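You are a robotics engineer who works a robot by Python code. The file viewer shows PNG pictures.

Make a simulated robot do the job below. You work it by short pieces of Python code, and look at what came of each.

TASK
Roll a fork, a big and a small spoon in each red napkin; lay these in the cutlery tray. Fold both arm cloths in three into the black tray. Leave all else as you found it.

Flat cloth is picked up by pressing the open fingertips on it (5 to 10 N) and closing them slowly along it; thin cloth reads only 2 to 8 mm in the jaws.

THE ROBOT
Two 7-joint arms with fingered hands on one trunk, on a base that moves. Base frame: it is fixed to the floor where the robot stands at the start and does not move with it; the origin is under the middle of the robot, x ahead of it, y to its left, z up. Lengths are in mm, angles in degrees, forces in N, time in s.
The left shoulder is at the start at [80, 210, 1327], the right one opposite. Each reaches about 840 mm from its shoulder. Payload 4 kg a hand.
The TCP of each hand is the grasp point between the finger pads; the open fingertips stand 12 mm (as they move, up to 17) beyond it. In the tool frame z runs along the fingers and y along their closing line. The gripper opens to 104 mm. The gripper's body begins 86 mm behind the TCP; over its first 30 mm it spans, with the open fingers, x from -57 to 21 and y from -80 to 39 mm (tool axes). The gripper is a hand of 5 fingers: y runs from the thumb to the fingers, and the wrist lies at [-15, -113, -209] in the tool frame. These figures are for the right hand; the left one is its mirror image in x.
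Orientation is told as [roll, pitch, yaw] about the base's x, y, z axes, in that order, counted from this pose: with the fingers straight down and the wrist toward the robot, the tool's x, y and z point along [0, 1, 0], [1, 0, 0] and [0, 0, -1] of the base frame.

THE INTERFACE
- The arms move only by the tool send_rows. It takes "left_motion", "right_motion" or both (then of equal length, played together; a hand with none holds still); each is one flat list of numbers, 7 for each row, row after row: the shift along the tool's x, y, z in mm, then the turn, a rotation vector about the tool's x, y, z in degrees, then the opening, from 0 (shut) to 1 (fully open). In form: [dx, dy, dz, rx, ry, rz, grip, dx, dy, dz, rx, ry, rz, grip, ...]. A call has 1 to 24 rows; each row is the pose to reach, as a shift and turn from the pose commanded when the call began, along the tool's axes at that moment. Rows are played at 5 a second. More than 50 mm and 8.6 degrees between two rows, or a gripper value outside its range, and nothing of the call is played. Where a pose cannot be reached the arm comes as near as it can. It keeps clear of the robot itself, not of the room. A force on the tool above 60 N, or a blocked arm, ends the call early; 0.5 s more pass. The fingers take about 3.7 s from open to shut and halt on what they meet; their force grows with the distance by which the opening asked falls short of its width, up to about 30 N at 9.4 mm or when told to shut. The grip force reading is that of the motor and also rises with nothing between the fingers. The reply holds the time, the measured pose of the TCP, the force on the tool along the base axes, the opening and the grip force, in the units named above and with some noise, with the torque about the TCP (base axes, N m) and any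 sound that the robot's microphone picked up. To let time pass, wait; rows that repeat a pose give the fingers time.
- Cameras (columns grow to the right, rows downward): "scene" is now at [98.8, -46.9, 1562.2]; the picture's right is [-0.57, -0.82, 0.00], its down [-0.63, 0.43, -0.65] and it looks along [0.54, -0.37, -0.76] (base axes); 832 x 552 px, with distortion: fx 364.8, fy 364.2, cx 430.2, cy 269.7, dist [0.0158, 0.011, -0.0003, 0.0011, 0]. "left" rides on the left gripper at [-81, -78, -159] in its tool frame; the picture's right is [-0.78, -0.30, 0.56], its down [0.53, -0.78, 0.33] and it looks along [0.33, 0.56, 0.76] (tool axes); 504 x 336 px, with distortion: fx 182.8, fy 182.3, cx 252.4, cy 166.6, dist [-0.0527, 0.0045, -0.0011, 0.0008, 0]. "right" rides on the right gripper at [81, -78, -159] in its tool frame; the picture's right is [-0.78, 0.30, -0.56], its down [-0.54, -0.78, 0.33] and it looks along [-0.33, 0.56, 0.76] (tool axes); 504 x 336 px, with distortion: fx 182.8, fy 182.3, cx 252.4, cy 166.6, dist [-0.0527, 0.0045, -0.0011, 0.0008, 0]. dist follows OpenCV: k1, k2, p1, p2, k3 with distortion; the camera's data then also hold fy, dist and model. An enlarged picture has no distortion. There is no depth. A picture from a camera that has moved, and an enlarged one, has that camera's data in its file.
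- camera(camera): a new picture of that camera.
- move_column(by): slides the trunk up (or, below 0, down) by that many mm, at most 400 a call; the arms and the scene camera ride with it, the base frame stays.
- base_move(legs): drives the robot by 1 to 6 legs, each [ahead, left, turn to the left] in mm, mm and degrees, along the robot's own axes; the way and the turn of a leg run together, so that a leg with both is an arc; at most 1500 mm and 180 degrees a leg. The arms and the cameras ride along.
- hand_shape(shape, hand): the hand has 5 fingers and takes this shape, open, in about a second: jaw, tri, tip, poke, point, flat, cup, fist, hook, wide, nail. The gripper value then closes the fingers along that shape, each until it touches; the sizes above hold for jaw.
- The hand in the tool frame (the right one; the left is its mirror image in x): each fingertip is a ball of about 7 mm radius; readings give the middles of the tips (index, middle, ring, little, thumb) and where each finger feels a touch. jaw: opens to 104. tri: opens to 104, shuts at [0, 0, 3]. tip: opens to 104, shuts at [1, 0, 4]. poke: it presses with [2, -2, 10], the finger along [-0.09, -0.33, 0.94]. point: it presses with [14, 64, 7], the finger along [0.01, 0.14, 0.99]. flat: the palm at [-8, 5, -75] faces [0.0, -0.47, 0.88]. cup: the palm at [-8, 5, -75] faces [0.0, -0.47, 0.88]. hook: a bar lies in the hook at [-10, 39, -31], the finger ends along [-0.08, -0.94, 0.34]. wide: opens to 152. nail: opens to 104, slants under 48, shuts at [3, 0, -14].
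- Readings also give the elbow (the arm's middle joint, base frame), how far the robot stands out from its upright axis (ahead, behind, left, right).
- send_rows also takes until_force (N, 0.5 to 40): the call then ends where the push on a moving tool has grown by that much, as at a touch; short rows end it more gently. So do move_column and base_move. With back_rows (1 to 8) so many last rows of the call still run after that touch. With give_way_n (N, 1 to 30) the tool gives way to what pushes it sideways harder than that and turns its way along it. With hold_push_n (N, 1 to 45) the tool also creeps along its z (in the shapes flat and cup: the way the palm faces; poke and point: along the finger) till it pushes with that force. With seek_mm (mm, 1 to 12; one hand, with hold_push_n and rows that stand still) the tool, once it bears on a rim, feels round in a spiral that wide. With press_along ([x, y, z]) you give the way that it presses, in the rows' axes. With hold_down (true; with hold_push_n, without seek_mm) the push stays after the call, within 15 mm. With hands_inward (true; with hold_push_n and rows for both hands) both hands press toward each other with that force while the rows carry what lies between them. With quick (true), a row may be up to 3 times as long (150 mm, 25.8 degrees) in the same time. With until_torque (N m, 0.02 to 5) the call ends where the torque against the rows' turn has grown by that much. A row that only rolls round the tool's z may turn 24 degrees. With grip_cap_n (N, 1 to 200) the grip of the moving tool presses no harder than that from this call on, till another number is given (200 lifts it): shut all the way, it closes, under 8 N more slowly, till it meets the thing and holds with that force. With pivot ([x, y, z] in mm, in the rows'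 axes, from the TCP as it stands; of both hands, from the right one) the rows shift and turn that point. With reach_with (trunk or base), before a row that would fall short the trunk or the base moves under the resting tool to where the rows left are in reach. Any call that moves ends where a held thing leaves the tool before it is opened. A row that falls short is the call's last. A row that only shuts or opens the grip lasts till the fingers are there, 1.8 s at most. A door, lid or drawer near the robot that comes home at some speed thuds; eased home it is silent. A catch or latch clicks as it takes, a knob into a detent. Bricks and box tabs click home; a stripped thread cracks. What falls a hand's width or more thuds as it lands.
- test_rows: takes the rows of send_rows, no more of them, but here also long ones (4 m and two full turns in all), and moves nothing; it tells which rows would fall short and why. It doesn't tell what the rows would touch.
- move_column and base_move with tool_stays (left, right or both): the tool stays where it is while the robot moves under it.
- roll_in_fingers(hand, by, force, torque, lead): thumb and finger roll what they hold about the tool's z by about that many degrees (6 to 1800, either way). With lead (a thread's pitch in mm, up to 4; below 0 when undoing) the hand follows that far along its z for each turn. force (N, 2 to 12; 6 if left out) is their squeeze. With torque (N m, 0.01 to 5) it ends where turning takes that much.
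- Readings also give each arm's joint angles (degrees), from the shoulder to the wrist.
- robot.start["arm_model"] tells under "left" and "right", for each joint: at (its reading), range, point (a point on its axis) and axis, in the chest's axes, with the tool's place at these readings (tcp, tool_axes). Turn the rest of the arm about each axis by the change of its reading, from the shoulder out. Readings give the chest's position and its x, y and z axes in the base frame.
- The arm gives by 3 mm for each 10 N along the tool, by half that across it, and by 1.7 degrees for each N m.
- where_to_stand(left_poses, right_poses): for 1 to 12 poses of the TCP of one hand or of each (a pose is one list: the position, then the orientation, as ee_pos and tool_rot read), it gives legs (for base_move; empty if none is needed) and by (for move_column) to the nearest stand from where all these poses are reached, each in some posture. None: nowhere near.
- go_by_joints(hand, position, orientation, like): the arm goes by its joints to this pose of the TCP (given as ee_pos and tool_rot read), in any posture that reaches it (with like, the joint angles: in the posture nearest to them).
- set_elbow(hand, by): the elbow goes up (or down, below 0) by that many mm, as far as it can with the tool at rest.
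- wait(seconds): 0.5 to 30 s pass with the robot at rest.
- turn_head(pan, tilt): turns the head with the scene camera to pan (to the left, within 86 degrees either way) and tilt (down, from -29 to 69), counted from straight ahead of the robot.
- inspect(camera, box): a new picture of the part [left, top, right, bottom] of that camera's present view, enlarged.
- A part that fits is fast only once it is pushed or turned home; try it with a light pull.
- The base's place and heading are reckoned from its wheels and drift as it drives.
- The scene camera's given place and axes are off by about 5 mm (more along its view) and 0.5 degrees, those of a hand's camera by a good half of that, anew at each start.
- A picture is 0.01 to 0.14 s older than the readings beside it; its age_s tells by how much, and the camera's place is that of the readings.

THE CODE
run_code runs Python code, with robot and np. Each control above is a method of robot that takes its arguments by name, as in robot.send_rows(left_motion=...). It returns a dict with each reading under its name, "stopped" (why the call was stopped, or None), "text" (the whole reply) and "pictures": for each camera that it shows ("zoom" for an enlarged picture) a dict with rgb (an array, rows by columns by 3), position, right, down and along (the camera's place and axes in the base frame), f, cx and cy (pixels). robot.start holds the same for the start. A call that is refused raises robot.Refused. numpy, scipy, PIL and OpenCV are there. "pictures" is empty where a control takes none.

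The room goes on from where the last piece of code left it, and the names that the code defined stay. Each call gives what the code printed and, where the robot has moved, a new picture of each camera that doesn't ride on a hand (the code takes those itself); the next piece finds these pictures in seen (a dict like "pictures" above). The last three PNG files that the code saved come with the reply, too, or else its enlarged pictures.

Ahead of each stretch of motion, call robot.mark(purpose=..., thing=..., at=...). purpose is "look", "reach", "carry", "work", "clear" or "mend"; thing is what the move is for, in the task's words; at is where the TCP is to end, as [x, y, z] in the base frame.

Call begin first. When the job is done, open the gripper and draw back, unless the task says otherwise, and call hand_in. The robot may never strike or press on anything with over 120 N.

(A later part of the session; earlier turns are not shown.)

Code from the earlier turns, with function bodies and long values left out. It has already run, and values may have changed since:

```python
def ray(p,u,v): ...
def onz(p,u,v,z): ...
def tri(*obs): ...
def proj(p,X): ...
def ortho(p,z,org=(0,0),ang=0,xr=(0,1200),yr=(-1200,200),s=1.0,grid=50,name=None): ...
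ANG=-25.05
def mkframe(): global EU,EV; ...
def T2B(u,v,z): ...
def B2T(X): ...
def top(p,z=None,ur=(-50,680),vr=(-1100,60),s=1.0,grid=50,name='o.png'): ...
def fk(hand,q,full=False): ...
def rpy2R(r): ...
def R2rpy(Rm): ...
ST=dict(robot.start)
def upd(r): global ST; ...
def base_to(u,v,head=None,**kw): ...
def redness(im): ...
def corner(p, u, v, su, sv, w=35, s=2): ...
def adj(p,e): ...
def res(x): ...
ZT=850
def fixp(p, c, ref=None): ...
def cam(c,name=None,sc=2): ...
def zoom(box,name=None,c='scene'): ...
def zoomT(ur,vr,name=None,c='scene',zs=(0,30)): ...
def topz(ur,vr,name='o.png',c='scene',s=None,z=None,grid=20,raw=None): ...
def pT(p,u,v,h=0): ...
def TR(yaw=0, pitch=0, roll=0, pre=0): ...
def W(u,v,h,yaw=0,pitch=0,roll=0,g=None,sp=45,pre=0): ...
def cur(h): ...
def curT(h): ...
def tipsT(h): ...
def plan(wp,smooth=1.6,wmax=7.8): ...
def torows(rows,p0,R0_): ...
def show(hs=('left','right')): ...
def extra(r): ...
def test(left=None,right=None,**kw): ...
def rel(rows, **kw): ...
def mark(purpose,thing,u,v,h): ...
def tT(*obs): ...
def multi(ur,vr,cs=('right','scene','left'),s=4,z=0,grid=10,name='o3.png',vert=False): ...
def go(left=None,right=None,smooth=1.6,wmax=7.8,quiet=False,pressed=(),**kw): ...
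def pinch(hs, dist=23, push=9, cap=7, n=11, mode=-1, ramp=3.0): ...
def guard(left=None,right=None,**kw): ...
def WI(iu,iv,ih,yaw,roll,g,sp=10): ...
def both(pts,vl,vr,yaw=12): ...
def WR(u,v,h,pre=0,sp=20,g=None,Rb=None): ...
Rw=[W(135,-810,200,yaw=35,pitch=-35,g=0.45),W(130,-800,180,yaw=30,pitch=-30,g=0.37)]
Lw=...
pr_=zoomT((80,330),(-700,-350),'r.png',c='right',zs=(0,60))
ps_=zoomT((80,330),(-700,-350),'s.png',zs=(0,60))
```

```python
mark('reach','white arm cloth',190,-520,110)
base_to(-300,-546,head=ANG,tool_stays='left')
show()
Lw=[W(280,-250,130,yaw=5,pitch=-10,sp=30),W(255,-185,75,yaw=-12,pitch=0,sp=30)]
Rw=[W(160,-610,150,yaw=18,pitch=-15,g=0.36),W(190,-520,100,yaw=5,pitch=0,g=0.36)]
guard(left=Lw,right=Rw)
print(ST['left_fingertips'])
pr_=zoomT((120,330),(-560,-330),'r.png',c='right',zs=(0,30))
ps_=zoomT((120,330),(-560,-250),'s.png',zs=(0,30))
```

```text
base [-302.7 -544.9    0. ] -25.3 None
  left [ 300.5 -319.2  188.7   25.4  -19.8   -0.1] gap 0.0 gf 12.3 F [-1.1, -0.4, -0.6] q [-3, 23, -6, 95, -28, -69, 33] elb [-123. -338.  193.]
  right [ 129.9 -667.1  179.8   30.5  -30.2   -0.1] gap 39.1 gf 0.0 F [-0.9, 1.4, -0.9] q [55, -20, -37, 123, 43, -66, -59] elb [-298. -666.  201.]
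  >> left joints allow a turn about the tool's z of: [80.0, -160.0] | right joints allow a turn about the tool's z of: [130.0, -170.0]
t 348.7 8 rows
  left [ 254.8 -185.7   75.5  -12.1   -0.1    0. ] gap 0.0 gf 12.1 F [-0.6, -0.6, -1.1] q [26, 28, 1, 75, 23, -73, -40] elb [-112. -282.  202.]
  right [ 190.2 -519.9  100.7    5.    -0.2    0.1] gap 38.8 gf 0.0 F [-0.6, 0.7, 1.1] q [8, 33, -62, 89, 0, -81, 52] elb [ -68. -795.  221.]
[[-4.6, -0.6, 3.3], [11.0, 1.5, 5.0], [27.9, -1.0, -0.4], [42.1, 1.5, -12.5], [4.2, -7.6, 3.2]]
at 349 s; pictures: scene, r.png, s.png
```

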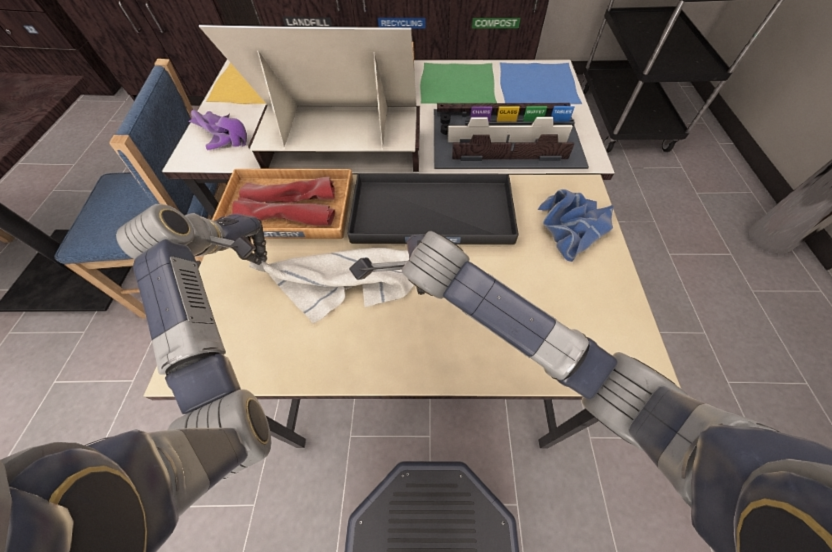

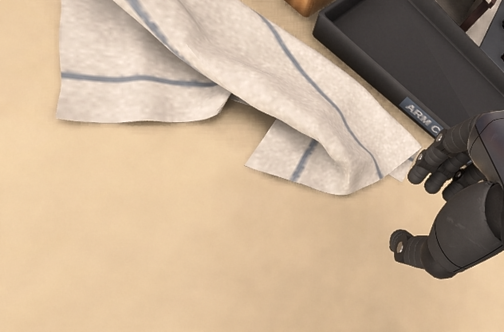

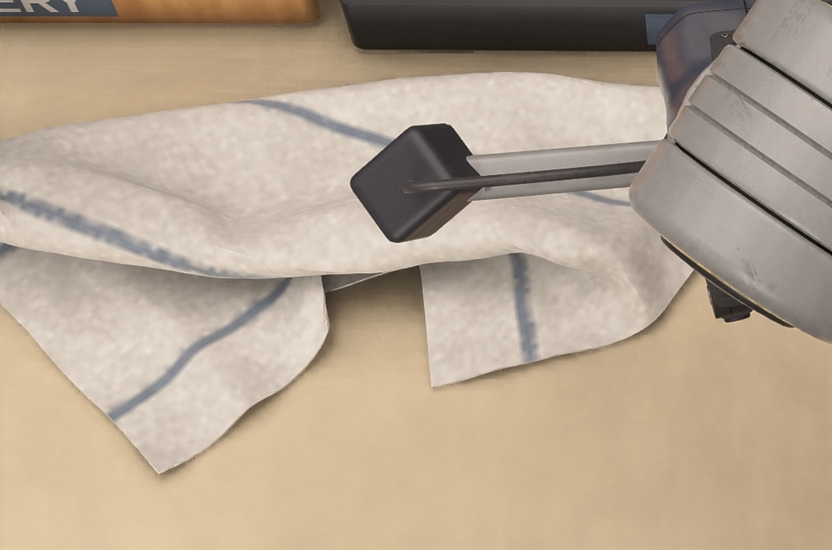

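```python
print('B',tT((ps_,432,387),(pr_,245,165)))
print('stripe end',tT((ps_,530,360),(pr_,293,181)))
ps=multi((160,290),(-520,-380),cs=('scene','right'),s=4.5,z=2,grid=10)
```

```text
B (array([ 179.3, -398.2,   -5.7]), [0.3, 0.3])
stripe end (array([ 188.5, -438.5,    0.6]), [0.2, 0.2])
cams [array([-187.3, -539.2,  696. ]), array([ 102.3, -446.9,  264.1])]
at 349 s; pictures: o3.png
```

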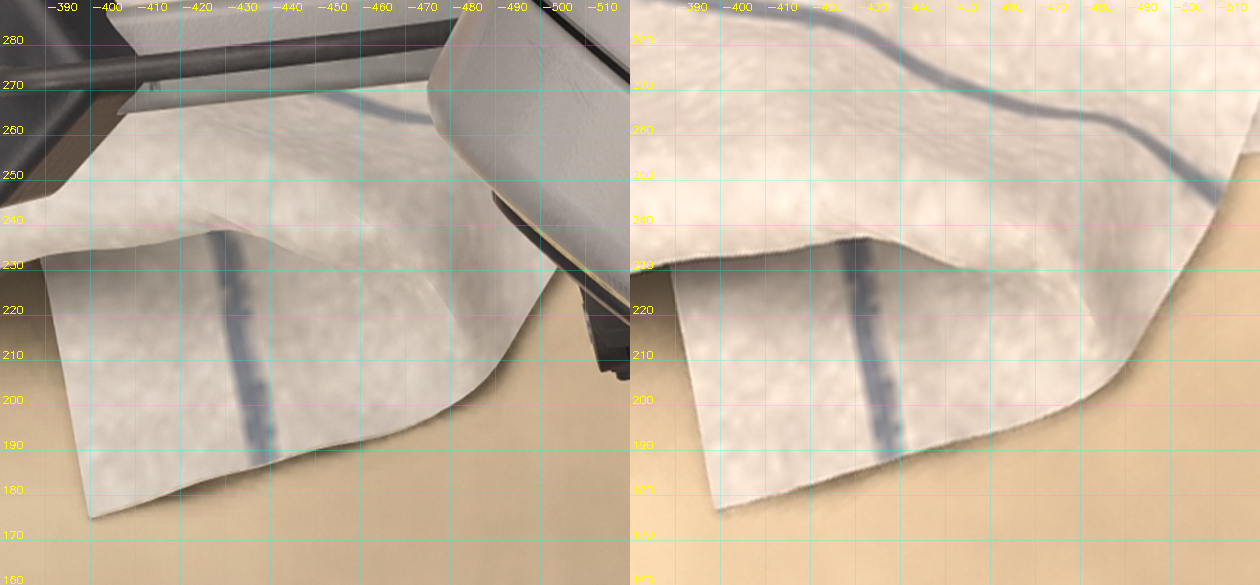

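```python
mark('reach','white arm cloth',212,-418,60)
Lw=[W(290,-215,120,yaw=-10,pitch=-3,sp=25),W(318,-235,160,yaw=-8,pitch=-8,sp=25)]
Rw=[W(200,-460,85,yaw=3,pitch=0,g=0.36),W(208,-420,62,yaw=0,pitch=0.8,g=0.36,sp=25)]
guard(left=Lw,right=Rw)
print(ST['left_fingertips']);print(tipsT('right'))
ps=multi((160,290),(-500,-360),cs=('right','left'),s=4.5,z=2,grid=10)
pr_=zoomT((150,300),(-500,-350),'r.png',c='right',zs=(0,60))
```

```text
>> left joints allow a turn about the tool's z of: [90.0, -150.0] | right joints allow a turn about the tool's z of: [60.0, -120.0]
t 350.6 7 rows
  left [ 319.  -235.2  160.8   -8.    -7.8   -0.3] gap 0.0 gf 12.3 F [-1.2, -0.5, -2.5] q [19, 34, 0, 79, 20, -72, -26] elb [ -75. -287.  218.]
  right [ 207.6 -420.5   61.1   -0.     1.1    0. ] gap 38.8 gf 0.0 F [-1.0, 0.0, 0.7] q [-17, 44, -57, 62, 3, -76, 69] elb [ -22. -713.  256.]
[[-4.6, -0.6, 3.3], [11.0, 1.5, 5.0], [27.9, -1.0, -0.4], [42.1, 1.5, -12.5], [2.9, -7.9, 3.5]]
[[ 233.5 -414.9   56.2]
 [ 233.  -431.2   56.6]
 [ 234.7 -448.    60.1]
 [ 236.9 -462.8   72.3]
 [ 181.  -419.9   58.5]]
cams [array([ 130.1, -339.3,  226.4]), array([ 206.1, -302.9,  311.5])]
at 351 s; pictures: scene, o3.png, r.png
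```

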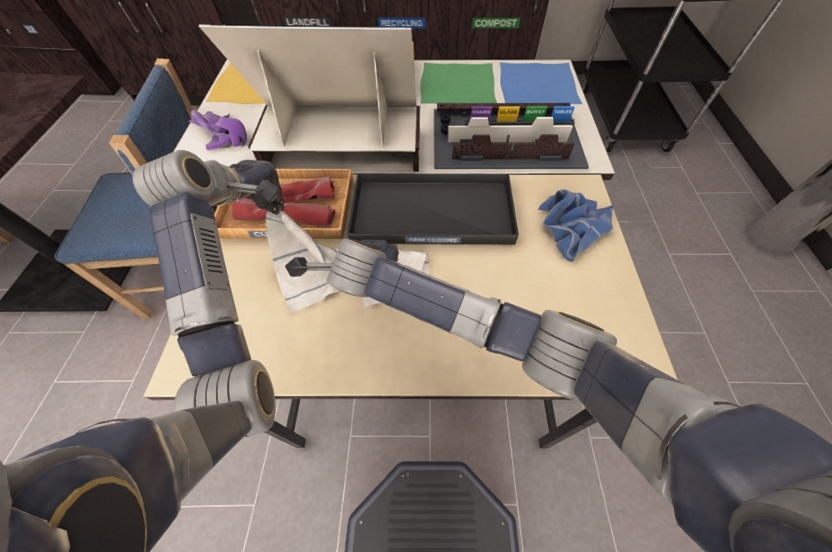

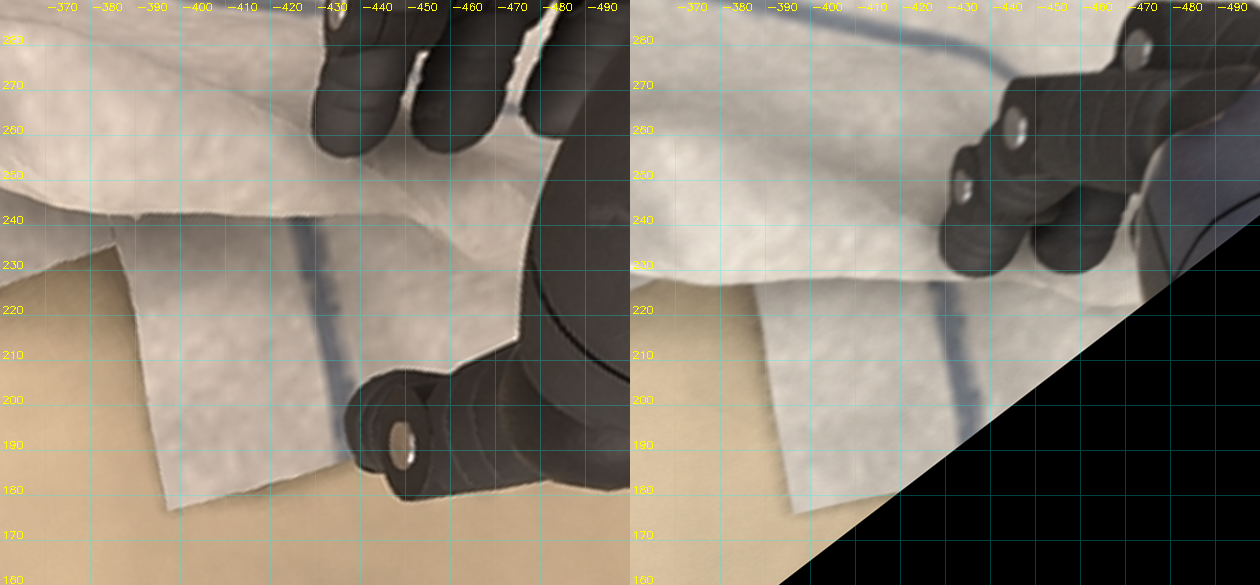

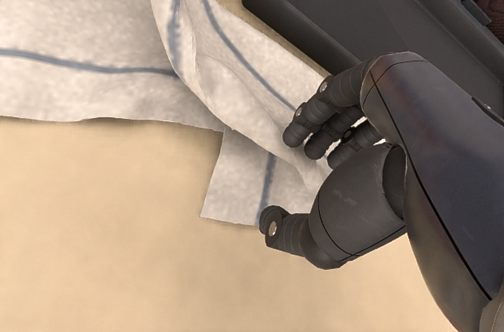

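```python
mark('reach','white arm cloth',211,-410,13)
go(right=[W(190,-412,40,yaw=0,pitch=0.8,g=0.34,sp=18),W(200,-410,22,yaw=0,pitch=0.8,g=0.34,sp=12),W(211.5,-410,13.5,yaw=0,pitch=0.8,g=0.34,sp=10)],smooth=1.0)
print(tipsT('right'))
pr_=zoomT((160,270),(-460,-370),'r.png',c='right',zs=(0,40))
pl_=zoomT((160,270),(-460,-370),'l.png',c='left',zs=(0,40))
```

```text
>> right joints allow a turn about the tool's z of: [40.0, -110.0]
t 352.2 6 rows
  right [ 211.6 -410.4   13.9   -0.     0.6   -0.1] gap 36.0 gf 0.1 F [-1.0, 0.5, 2.0] q [-21, 44, -57, 52, 1, -67, 73] elb [ -28. -698.  254.]
[[ 237.2 -404.3   10. ]
 [ 236.2 -421.5    9.5]
 [ 237.  -438.6   12.9]
 [ 239.2 -452.6   25.7]
 [ 185.9 -410.6   11.7]]
at 352 s; pictures: scene, r.png, l.png
```

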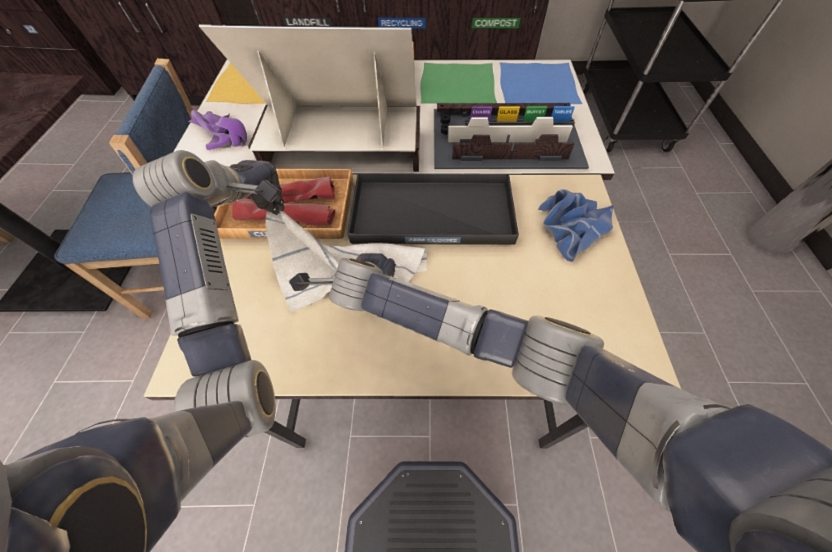

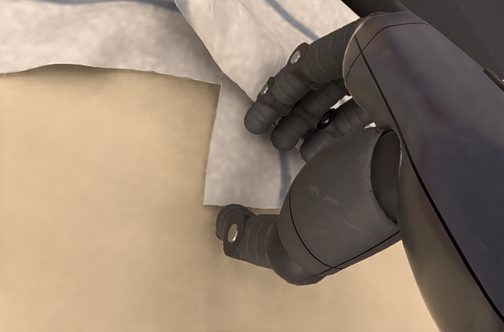

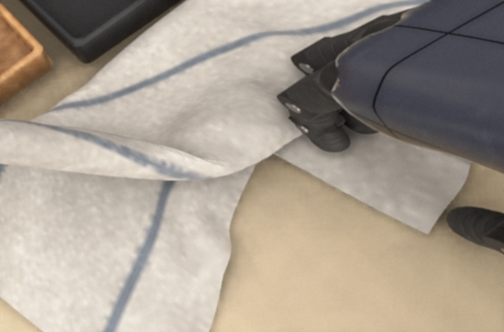

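```python
print('B',tT((pl_,429,233),(pr_,204,205)))
ps=multi((170,270),(-460,-370),cs=('right','left'),s=6,z=2,grid=10)
```

```text
B (array([ 187.3, -396.9,    4.8]), [0.1, 0.1])
cams [array([ 132.9, -329.1,  178.3]), array([ 205.9, -302.8,  311.2])]
at 352 s; pictures: o3.png
```

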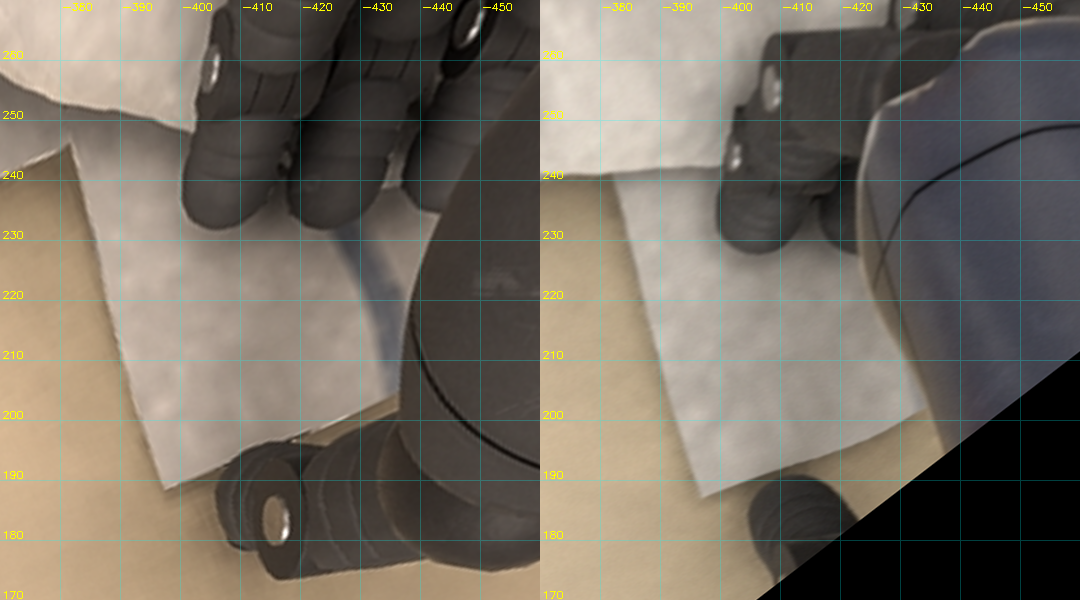

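```python
mark('reach','white arm cloth',222,-410,12)
pinch(('right',),mode=0.5,dist=21,n=10,ramp=1,push=9,cap=10)
print(tipsT('right'))
pr_=zoomT((170,270),(-460,-370),'r.png',c='right',zs=(0,40))
pl_=zoomT((170,270),(-460,-370),'l.png',c='left',zs=(0,40))
```

```text
>> left_mean force: [-1.13, -0.46, -2.42] | right_mean force: [-1.31, 0.19, 5.55] | right joints allow a turn about the tool's z of: [40.0, -100.0]
t 353.0
  right [ 212.3 -410.2   12.6   -0.     0.2    0. ] gap 36.6 gf 0.0 F [-1.6, -0.2, 8.3] q [-22, 44, -57, 51, 0, -67, 73] elb [ -28. -697.  254.]
  >> right_touch: [-, -, -, -, [2.8, -12.3, 13.3]] | right joints allow a turn about the tool's z of: [40.0, -100.0]
  right [ 222.  -408.8   12.8    0.2    1.2    0. ] gap 0.0 gf 9.8 F [-1.7, 1.5, 8.6] q [-22, 46, -56, 48, 3, -65, 71] elb [ -23. -692.  260.]
right [[5.3, 4.1, 4.1], [-10.9, 1.2, 4.0], [-27.5, 0.1, -0.5], [-41.4, 1.0, -12.5], [0.1, -9.1, 4.3]]
[[ 225.9 -403.5    8.6]
 [ 223.1 -419.7    8.8]
 [ 222.2 -436.3   13.3]
 [ 223.4 -450.2   25.3]
 [ 212.8 -408.7    8.7]]
at 356 s; pictures: scene, r.png, l.png
```

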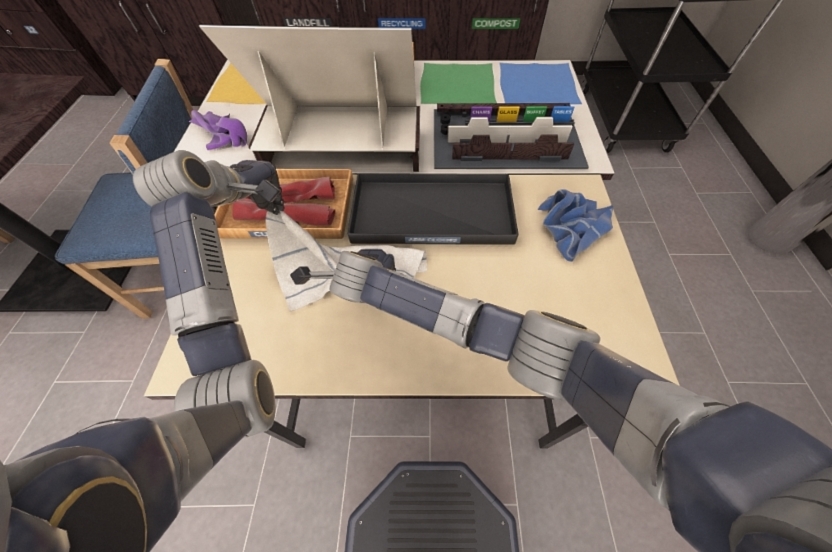

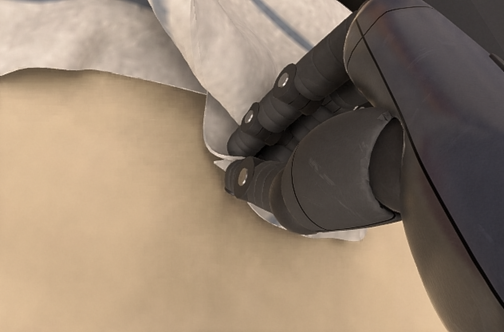

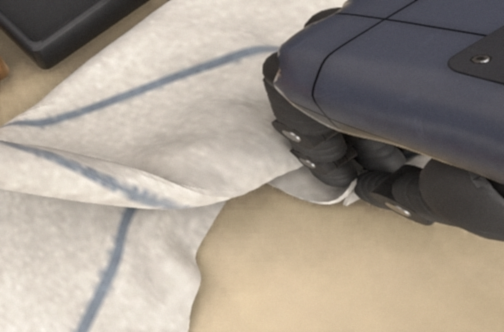

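```python
mark('carry','white arm cloth',215,-676,310)
Lw=[W(305,-245,170,yaw=-8,pitch=-8,sp=25),W(250,-320,240,yaw=-10,pitch=-18,sp=35),W(215,-416,310,yaw=-12,pitch=-28,sp=35)]
Rw=[W(215,-440,60,yaw=2,pitch=0,sp=22),W(205,-560,180,yaw=8,pitch=-14,sp=35),W(215,-676,310,yaw=12,pitch=-28,sp=35)]
guard(left=Lw,right=Rw,pressed=('right',),grip_cap_n=12)
print(ST['left_fingertips'],ST['right_fingertips'])
ps_=zoomT((160,270),(-720,-380),'s.png',zs=(0,340))
pr_=cam('right','r.png');pl_=cam('left','l.png')
```

```text
>> left joints allow a turn about the tool's z of: [230.0, -220.0] | right joints allow a turn about the tool's z of: [220.0, -230.0]
t 359.5 15 rows
  left [ 215.2 -417.8  308.7  -12.2  -28.     0.2] gap 0.0 gf 12.3 F [-1.2, -1.2, -0.5] q [2, 20, -9, 124, 6, -78, -1] elb [-139. -330.  188.]
  right [ 213.7 -677.6  311.1   11.7  -28.2   -0.2] gap 0.0 gf 12.4 F [-0.7, 0.2, -0.4] q [44, 33, -59, 125, 13, -75, 22] elb [-123. -875.  220.]
[[-5.2, -1.5, 3.5], [11.0, 1.5, 5.0], [27.9, -1.0, -0.4], [42.1, 1.5, -12.5], [2.9, -7.9, 3.5]] [[7.6, 6.4, 5.2], [-11.9, -1.9, 2.2], [-28.4, -0.4, 0.7], [-41.4, 1.0, -12.5], [-0.3, -4.6, 3.2]]
at 361 s; pictures: scene, s.png, r.png, l.png
```

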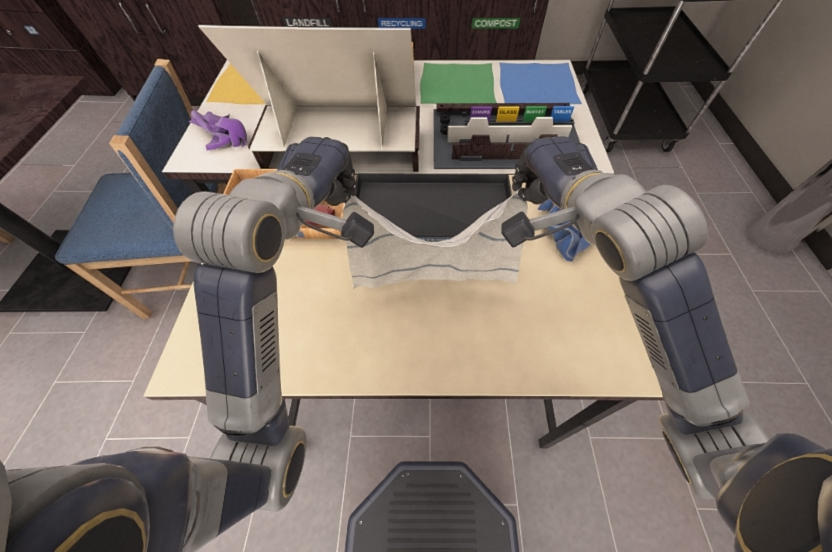

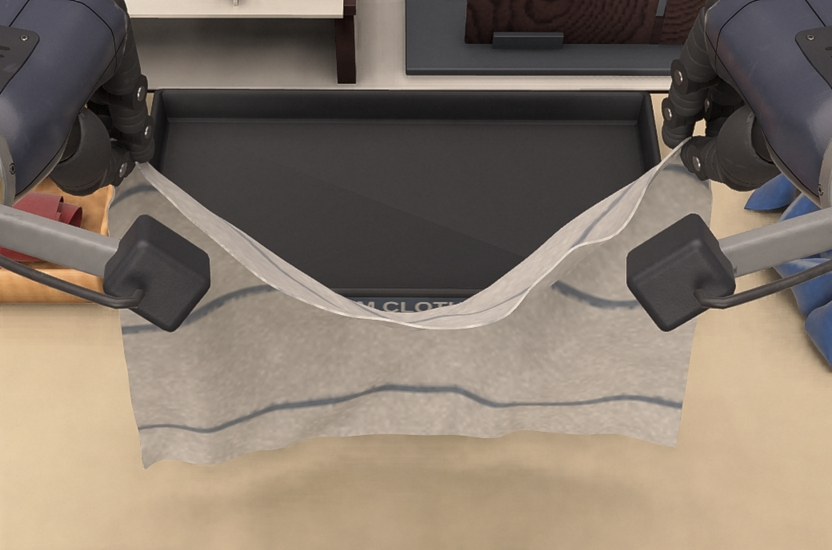

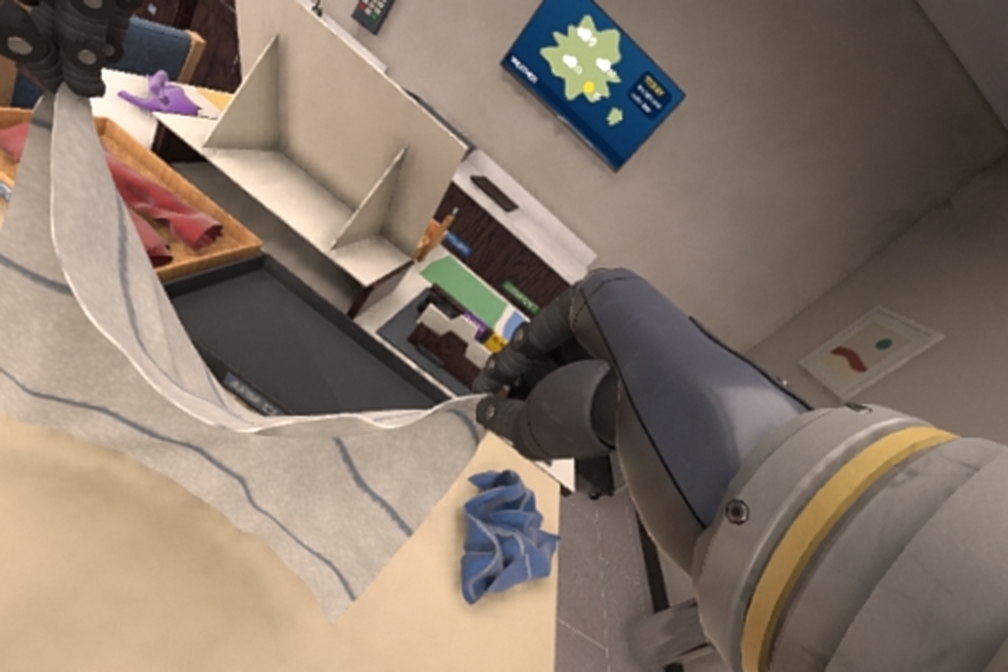

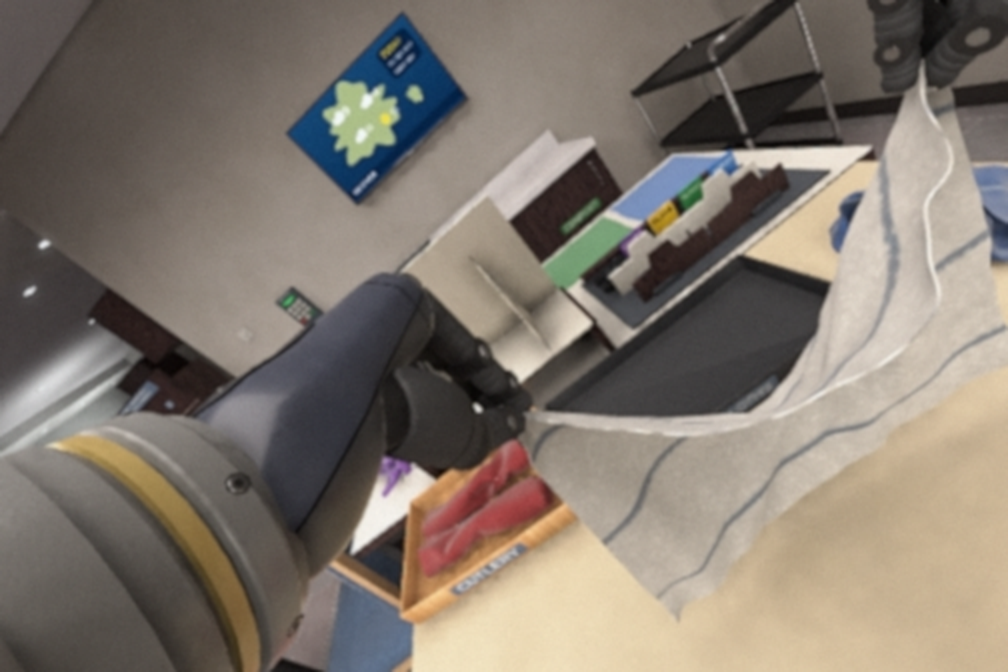

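```python
print('BL',tT((ps_,145,468),(pl_,678/2,617/2)))
print('BR',tT((ps_,677,447),(pr_,333/2,620/2)))
# top edge by matching the scene curve to the left camera's curve
sc=[(143,163),(185,215),(240,258),(300,297),(360,318),(420,328),(470,327),(510,318),(550,277),(585,243),(615,235),(645,190),(683,143)]
lc=np.array([(532,410),(570,423),(620,431),(690,435),(760,422),(810,400),(860,372),(905,348),(935,308),(938,290),(927,250),(932,205),(950,165),(948,140),(925,100),(922,70)])/2
def match(pa,pts,pb,curve,hs=np.arange(150,330,1.)):
    c=np.vstack([np.linspace(curve[i],curve[i+1],20) for i in range(len(curve)-1)]);o=[]
    for x,y in pts:
        Xs=[onz(pa,x,y,ZT+h) for h in hs];d=[np.linalg.norm(c-np.array(proj(pb,X)),axis=1).min() for X in Xs];k=int(np.argmin(d));o.append(B2T(Xs[k])-[0,0,ZT]);print(o[-1].round(),round(d[k],1))
    return np.array(o)
E=match(ps_,sc,pl_,lc);print(np.linalg.norm(np.diff(E,axis=0),axis=1).sum())
```

```text
BL (array([ 198.8, -382.3,   38.2]), [0.5, 0.5])
BR (array([ 171.1, -702. ,  110.5]), [1.0, 1.0])
[ 208. -425.  299.] 0.3
[ 188. -444.  286.] 0.6
[ 186. -467.  258.] 0.6
[ 167. -496.  252.] 0.1
[ 224. -521.  162.] 0.0
[ 178. -554.  214.] 0.2
[ 154. -576.  246.] 0.2
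[ 160. -595.  246.] 0.2
[ 176. -614.  257.] 0.6
[ 179. -629.  277.] 0.4
[ 187. -644.  274.] 0.1
[ 196. -655.  294.] 0.5
[ 212. -672.  308.] 0.3
475.0660787725795
at 361 s; pictures: none, as the robot has not moved
```

```python
vl,vr=-546+157,-546-157
mark('work','white arm cloth',340,vr,300)
guard(**both([(340,300,340,300,-30,30)],vl,vr))
print(ST['left_fingertips'],ST['right_fingertips'])
ps_=zoomT((280,400),(-740,-350),'s.png',zs=(0,330))
pr_=cam('right','r.png');pl_=cam('left','l.png')
test(**both([(315,262,315,262,-30,30),(180,140,180,140,-33,30),(50,32,50,32,-35,30)],vl,vr))
```

```text
>> left joints allow a turn about the tool's z of: [180.0, -200.0] | right joints allow a turn about the tool's z of: [200.0, -190.0]
t 363.3 6 rows
  left [ 339.4 -388.1  299.6  -12.2  -30.2    0. ] gap 0.0 gf 12.0 F [-1.9, -2.7, -2.1] q [5, 33, -6, 98, 14, -64, -8] elb [ -75. -320.  215.]
  right [ 340.1 -700.9  301.2   12.2  -30.1   -0.2] gap 0.0 gf 12.2 F [-0.6, 0.7, -1.9] q [37, 45, -53, 98, 21, -57, 18] elb [ -68. -892.  258.]
[[-5.2, -1.5, 3.5], [11.0, 1.5, 5.0], [27.9, -1.0, -0.4], [42.1, 1.5, -12.5], [2.9, -7.9, 3.5]] [[7.6, 6.4, 5.2], [-11.9, -1.9, 2.2], [-28.4, -0.4, 0.7], [-41.4, 1.0, -12.5], [-0.3, -4.6, 3.2]]
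15 rows: every row is in reach
left fingertips at the last pose, as now bent (base frame): [[555.0, -339.0, 879.0], [568.0, -328.0, 879.0], [574.0, -312.0, 882.0], [579.0, -298.0, 894.0], [556.0, -329.0, 876.0]]
right fingertips at the last pose, as now bent (base frame): [[433.0, -614.0, 881.0], [422.0, -630.0, 878.0], [419.0, -647.0, 880.0], [409.0, -659.0, 892.0], [422.0, -619.0, 876.0]]
at 364 s; pictures: scene, s.png, r.png, l.png
```

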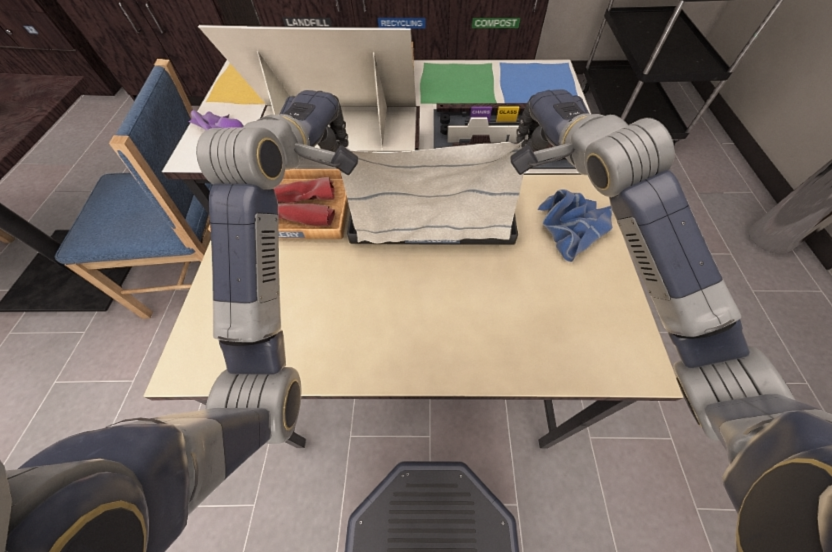

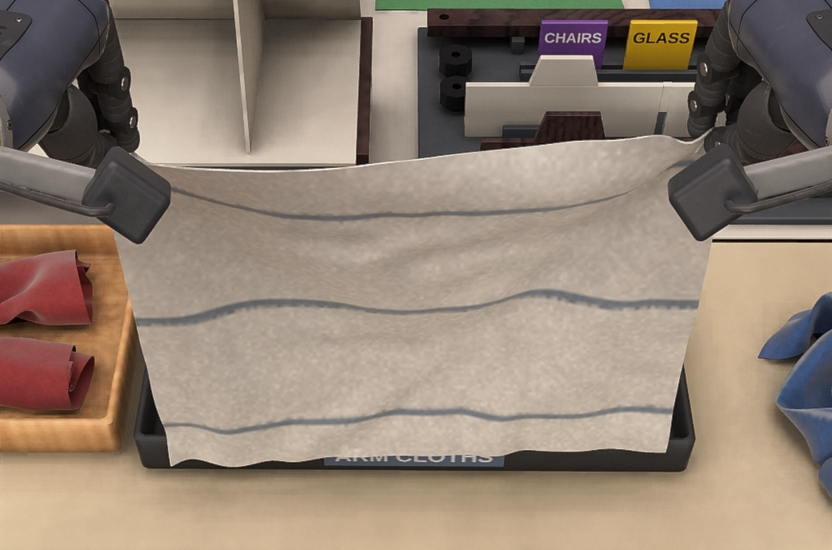

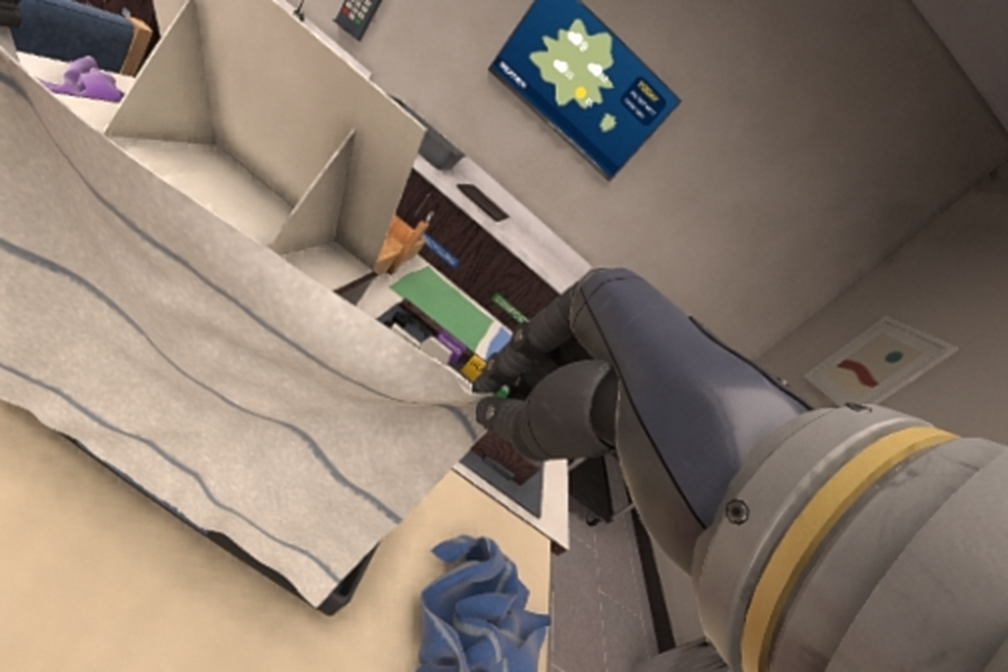

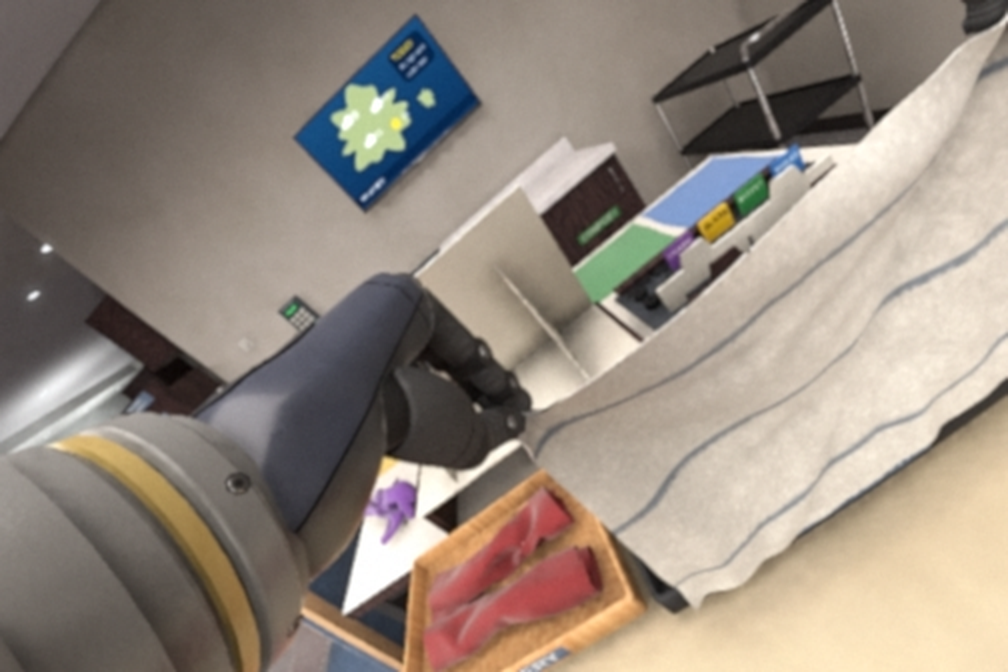

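```python
mark('work','white arm cloth',50,vr,32)
guard(**both([(312,258,312,258,-30,25),(180,140,180,140,-33,32),(50,32,50,32,-35,28)],vl+1,vr-1))
ps_=zoomT((0,350),(-760,-330),'s.png',zs=(0,30))
pr_=cam('right','r.png');pl_=cam('left','l.png')
```

```text
>> left joints allow a turn about the tool's z of: [70.0, -60.0] | right joints allow a turn about the tool's z of: [100.0, -70.0]
t 369.9 16 rows
  left [  49.9 -388.4   32.5  -12.   -35.1    0.3] gap 0.0 gf 12.0 F [-1.8, -1.2, -0.4] q [-33, -42, 8, 102, 52, 16, -41] elb [-404. -221.  269.]
  right [  49.9 -705.    31.2   12.   -34.8    0.2] gap 0.0 gf 12.1 F [-1.0, -0.5, -0.7] q [-38, -43, 10, 102, 60, 18, -45] elb [-395. -888.  272.]
at 370 s; pictures: scene, s.png, r.png, l.png
```

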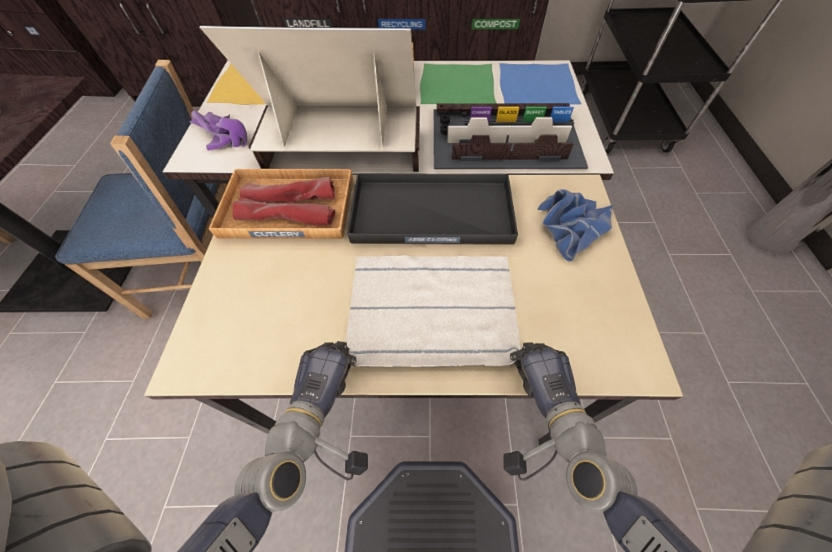

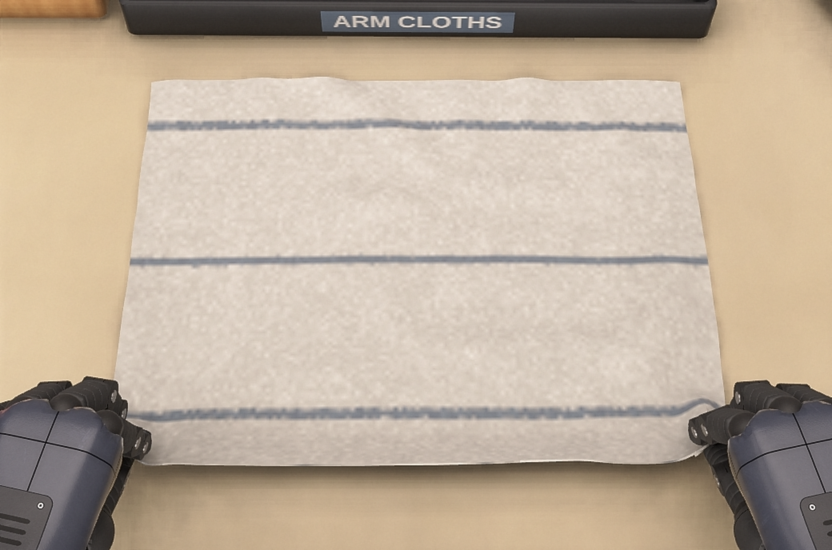

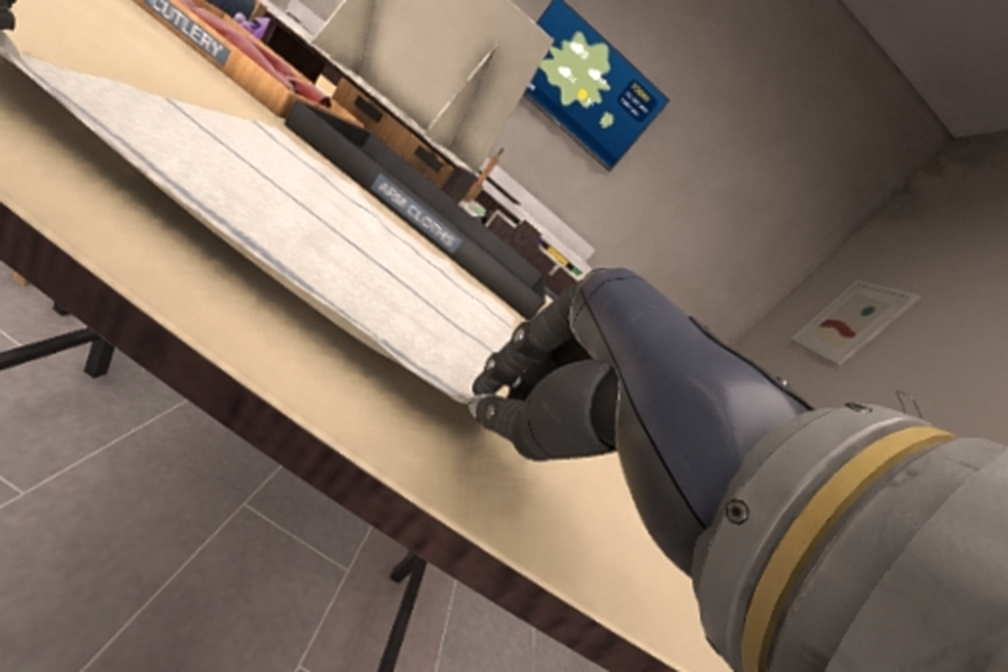

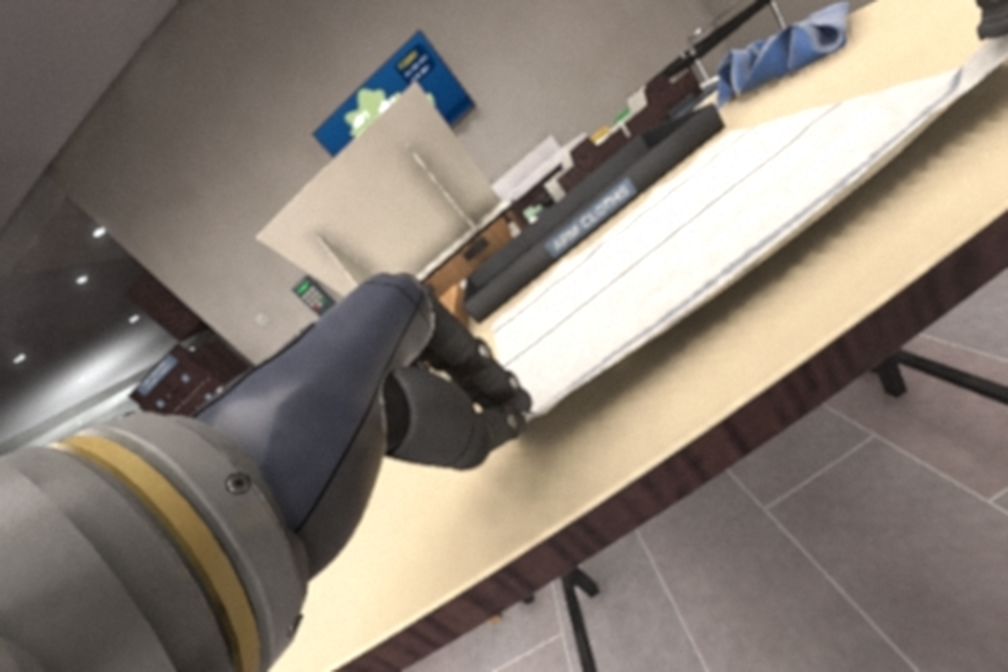

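```python
mark('clear','white arm cloth',100,-680,85)
a=W(48,vl+1,33,yaw=-12,pitch=-33,g=0.25);b=W(48,vr-1,33,yaw=12,pitch=-33,g=0.25);a['rows']=b['rows']=4
Lw=[a,W(22,vl+8,38,yaw=-12,pitch=-28,g=0.33,sp=14),W(40,vl,75,yaw=-12,pitch=-16,g=0.37,sp=25),W(120,-546+120,75,yaw=-8,pitch=0,g=0.37,sp=35)]
Rw=[b,W(22,vr-8,38,yaw=12,pitch=-28,g=0.33,sp=14),W(40,vr,75,yaw=12,pitch=-16,g=0.37,sp=25),W(120,-546-120,75,yaw=8,pitch=0,g=0.37,sp=35)]
guard(left=Lw,right=Rw)
p=topz((0,350),(-760,-330),'o.png',z=ZT+1,s=2.3)
ps=multi((10,200),(-740,-350),cs=('left','right'),s=2.3,z=1,grid=20,vert=True)
```

```text
>> left joints allow a turn about the tool's z of: [220.0, -70.0] | right joints allow a turn about the tool's z of: [70.0, -220.0]
t 373.0 12 rows
  left [ 120.3 -425.8   74.8   -7.7    0.2    0. ] gap 37.8 gf 0.0 F [-0.4, 0.3, -0.9] q [30, -7, -42, 111, -6, -69, 2] elb [-269. -349.  182.]
  right [ 119.5 -666.3   75.4    8.2    0.    -0.1] gap 35.6 gf 0.1 F [-1.0, -0.2, 0.6] q [33, -7, -43, 112, -6, -69, 1] elb [-271. -738.  182.]
cams [array([  29.1, -497.6,  238.1]), array([  28.1, -597.2,  238.7])]
at 373 s; pictures: scene, o.png, o3.png
```

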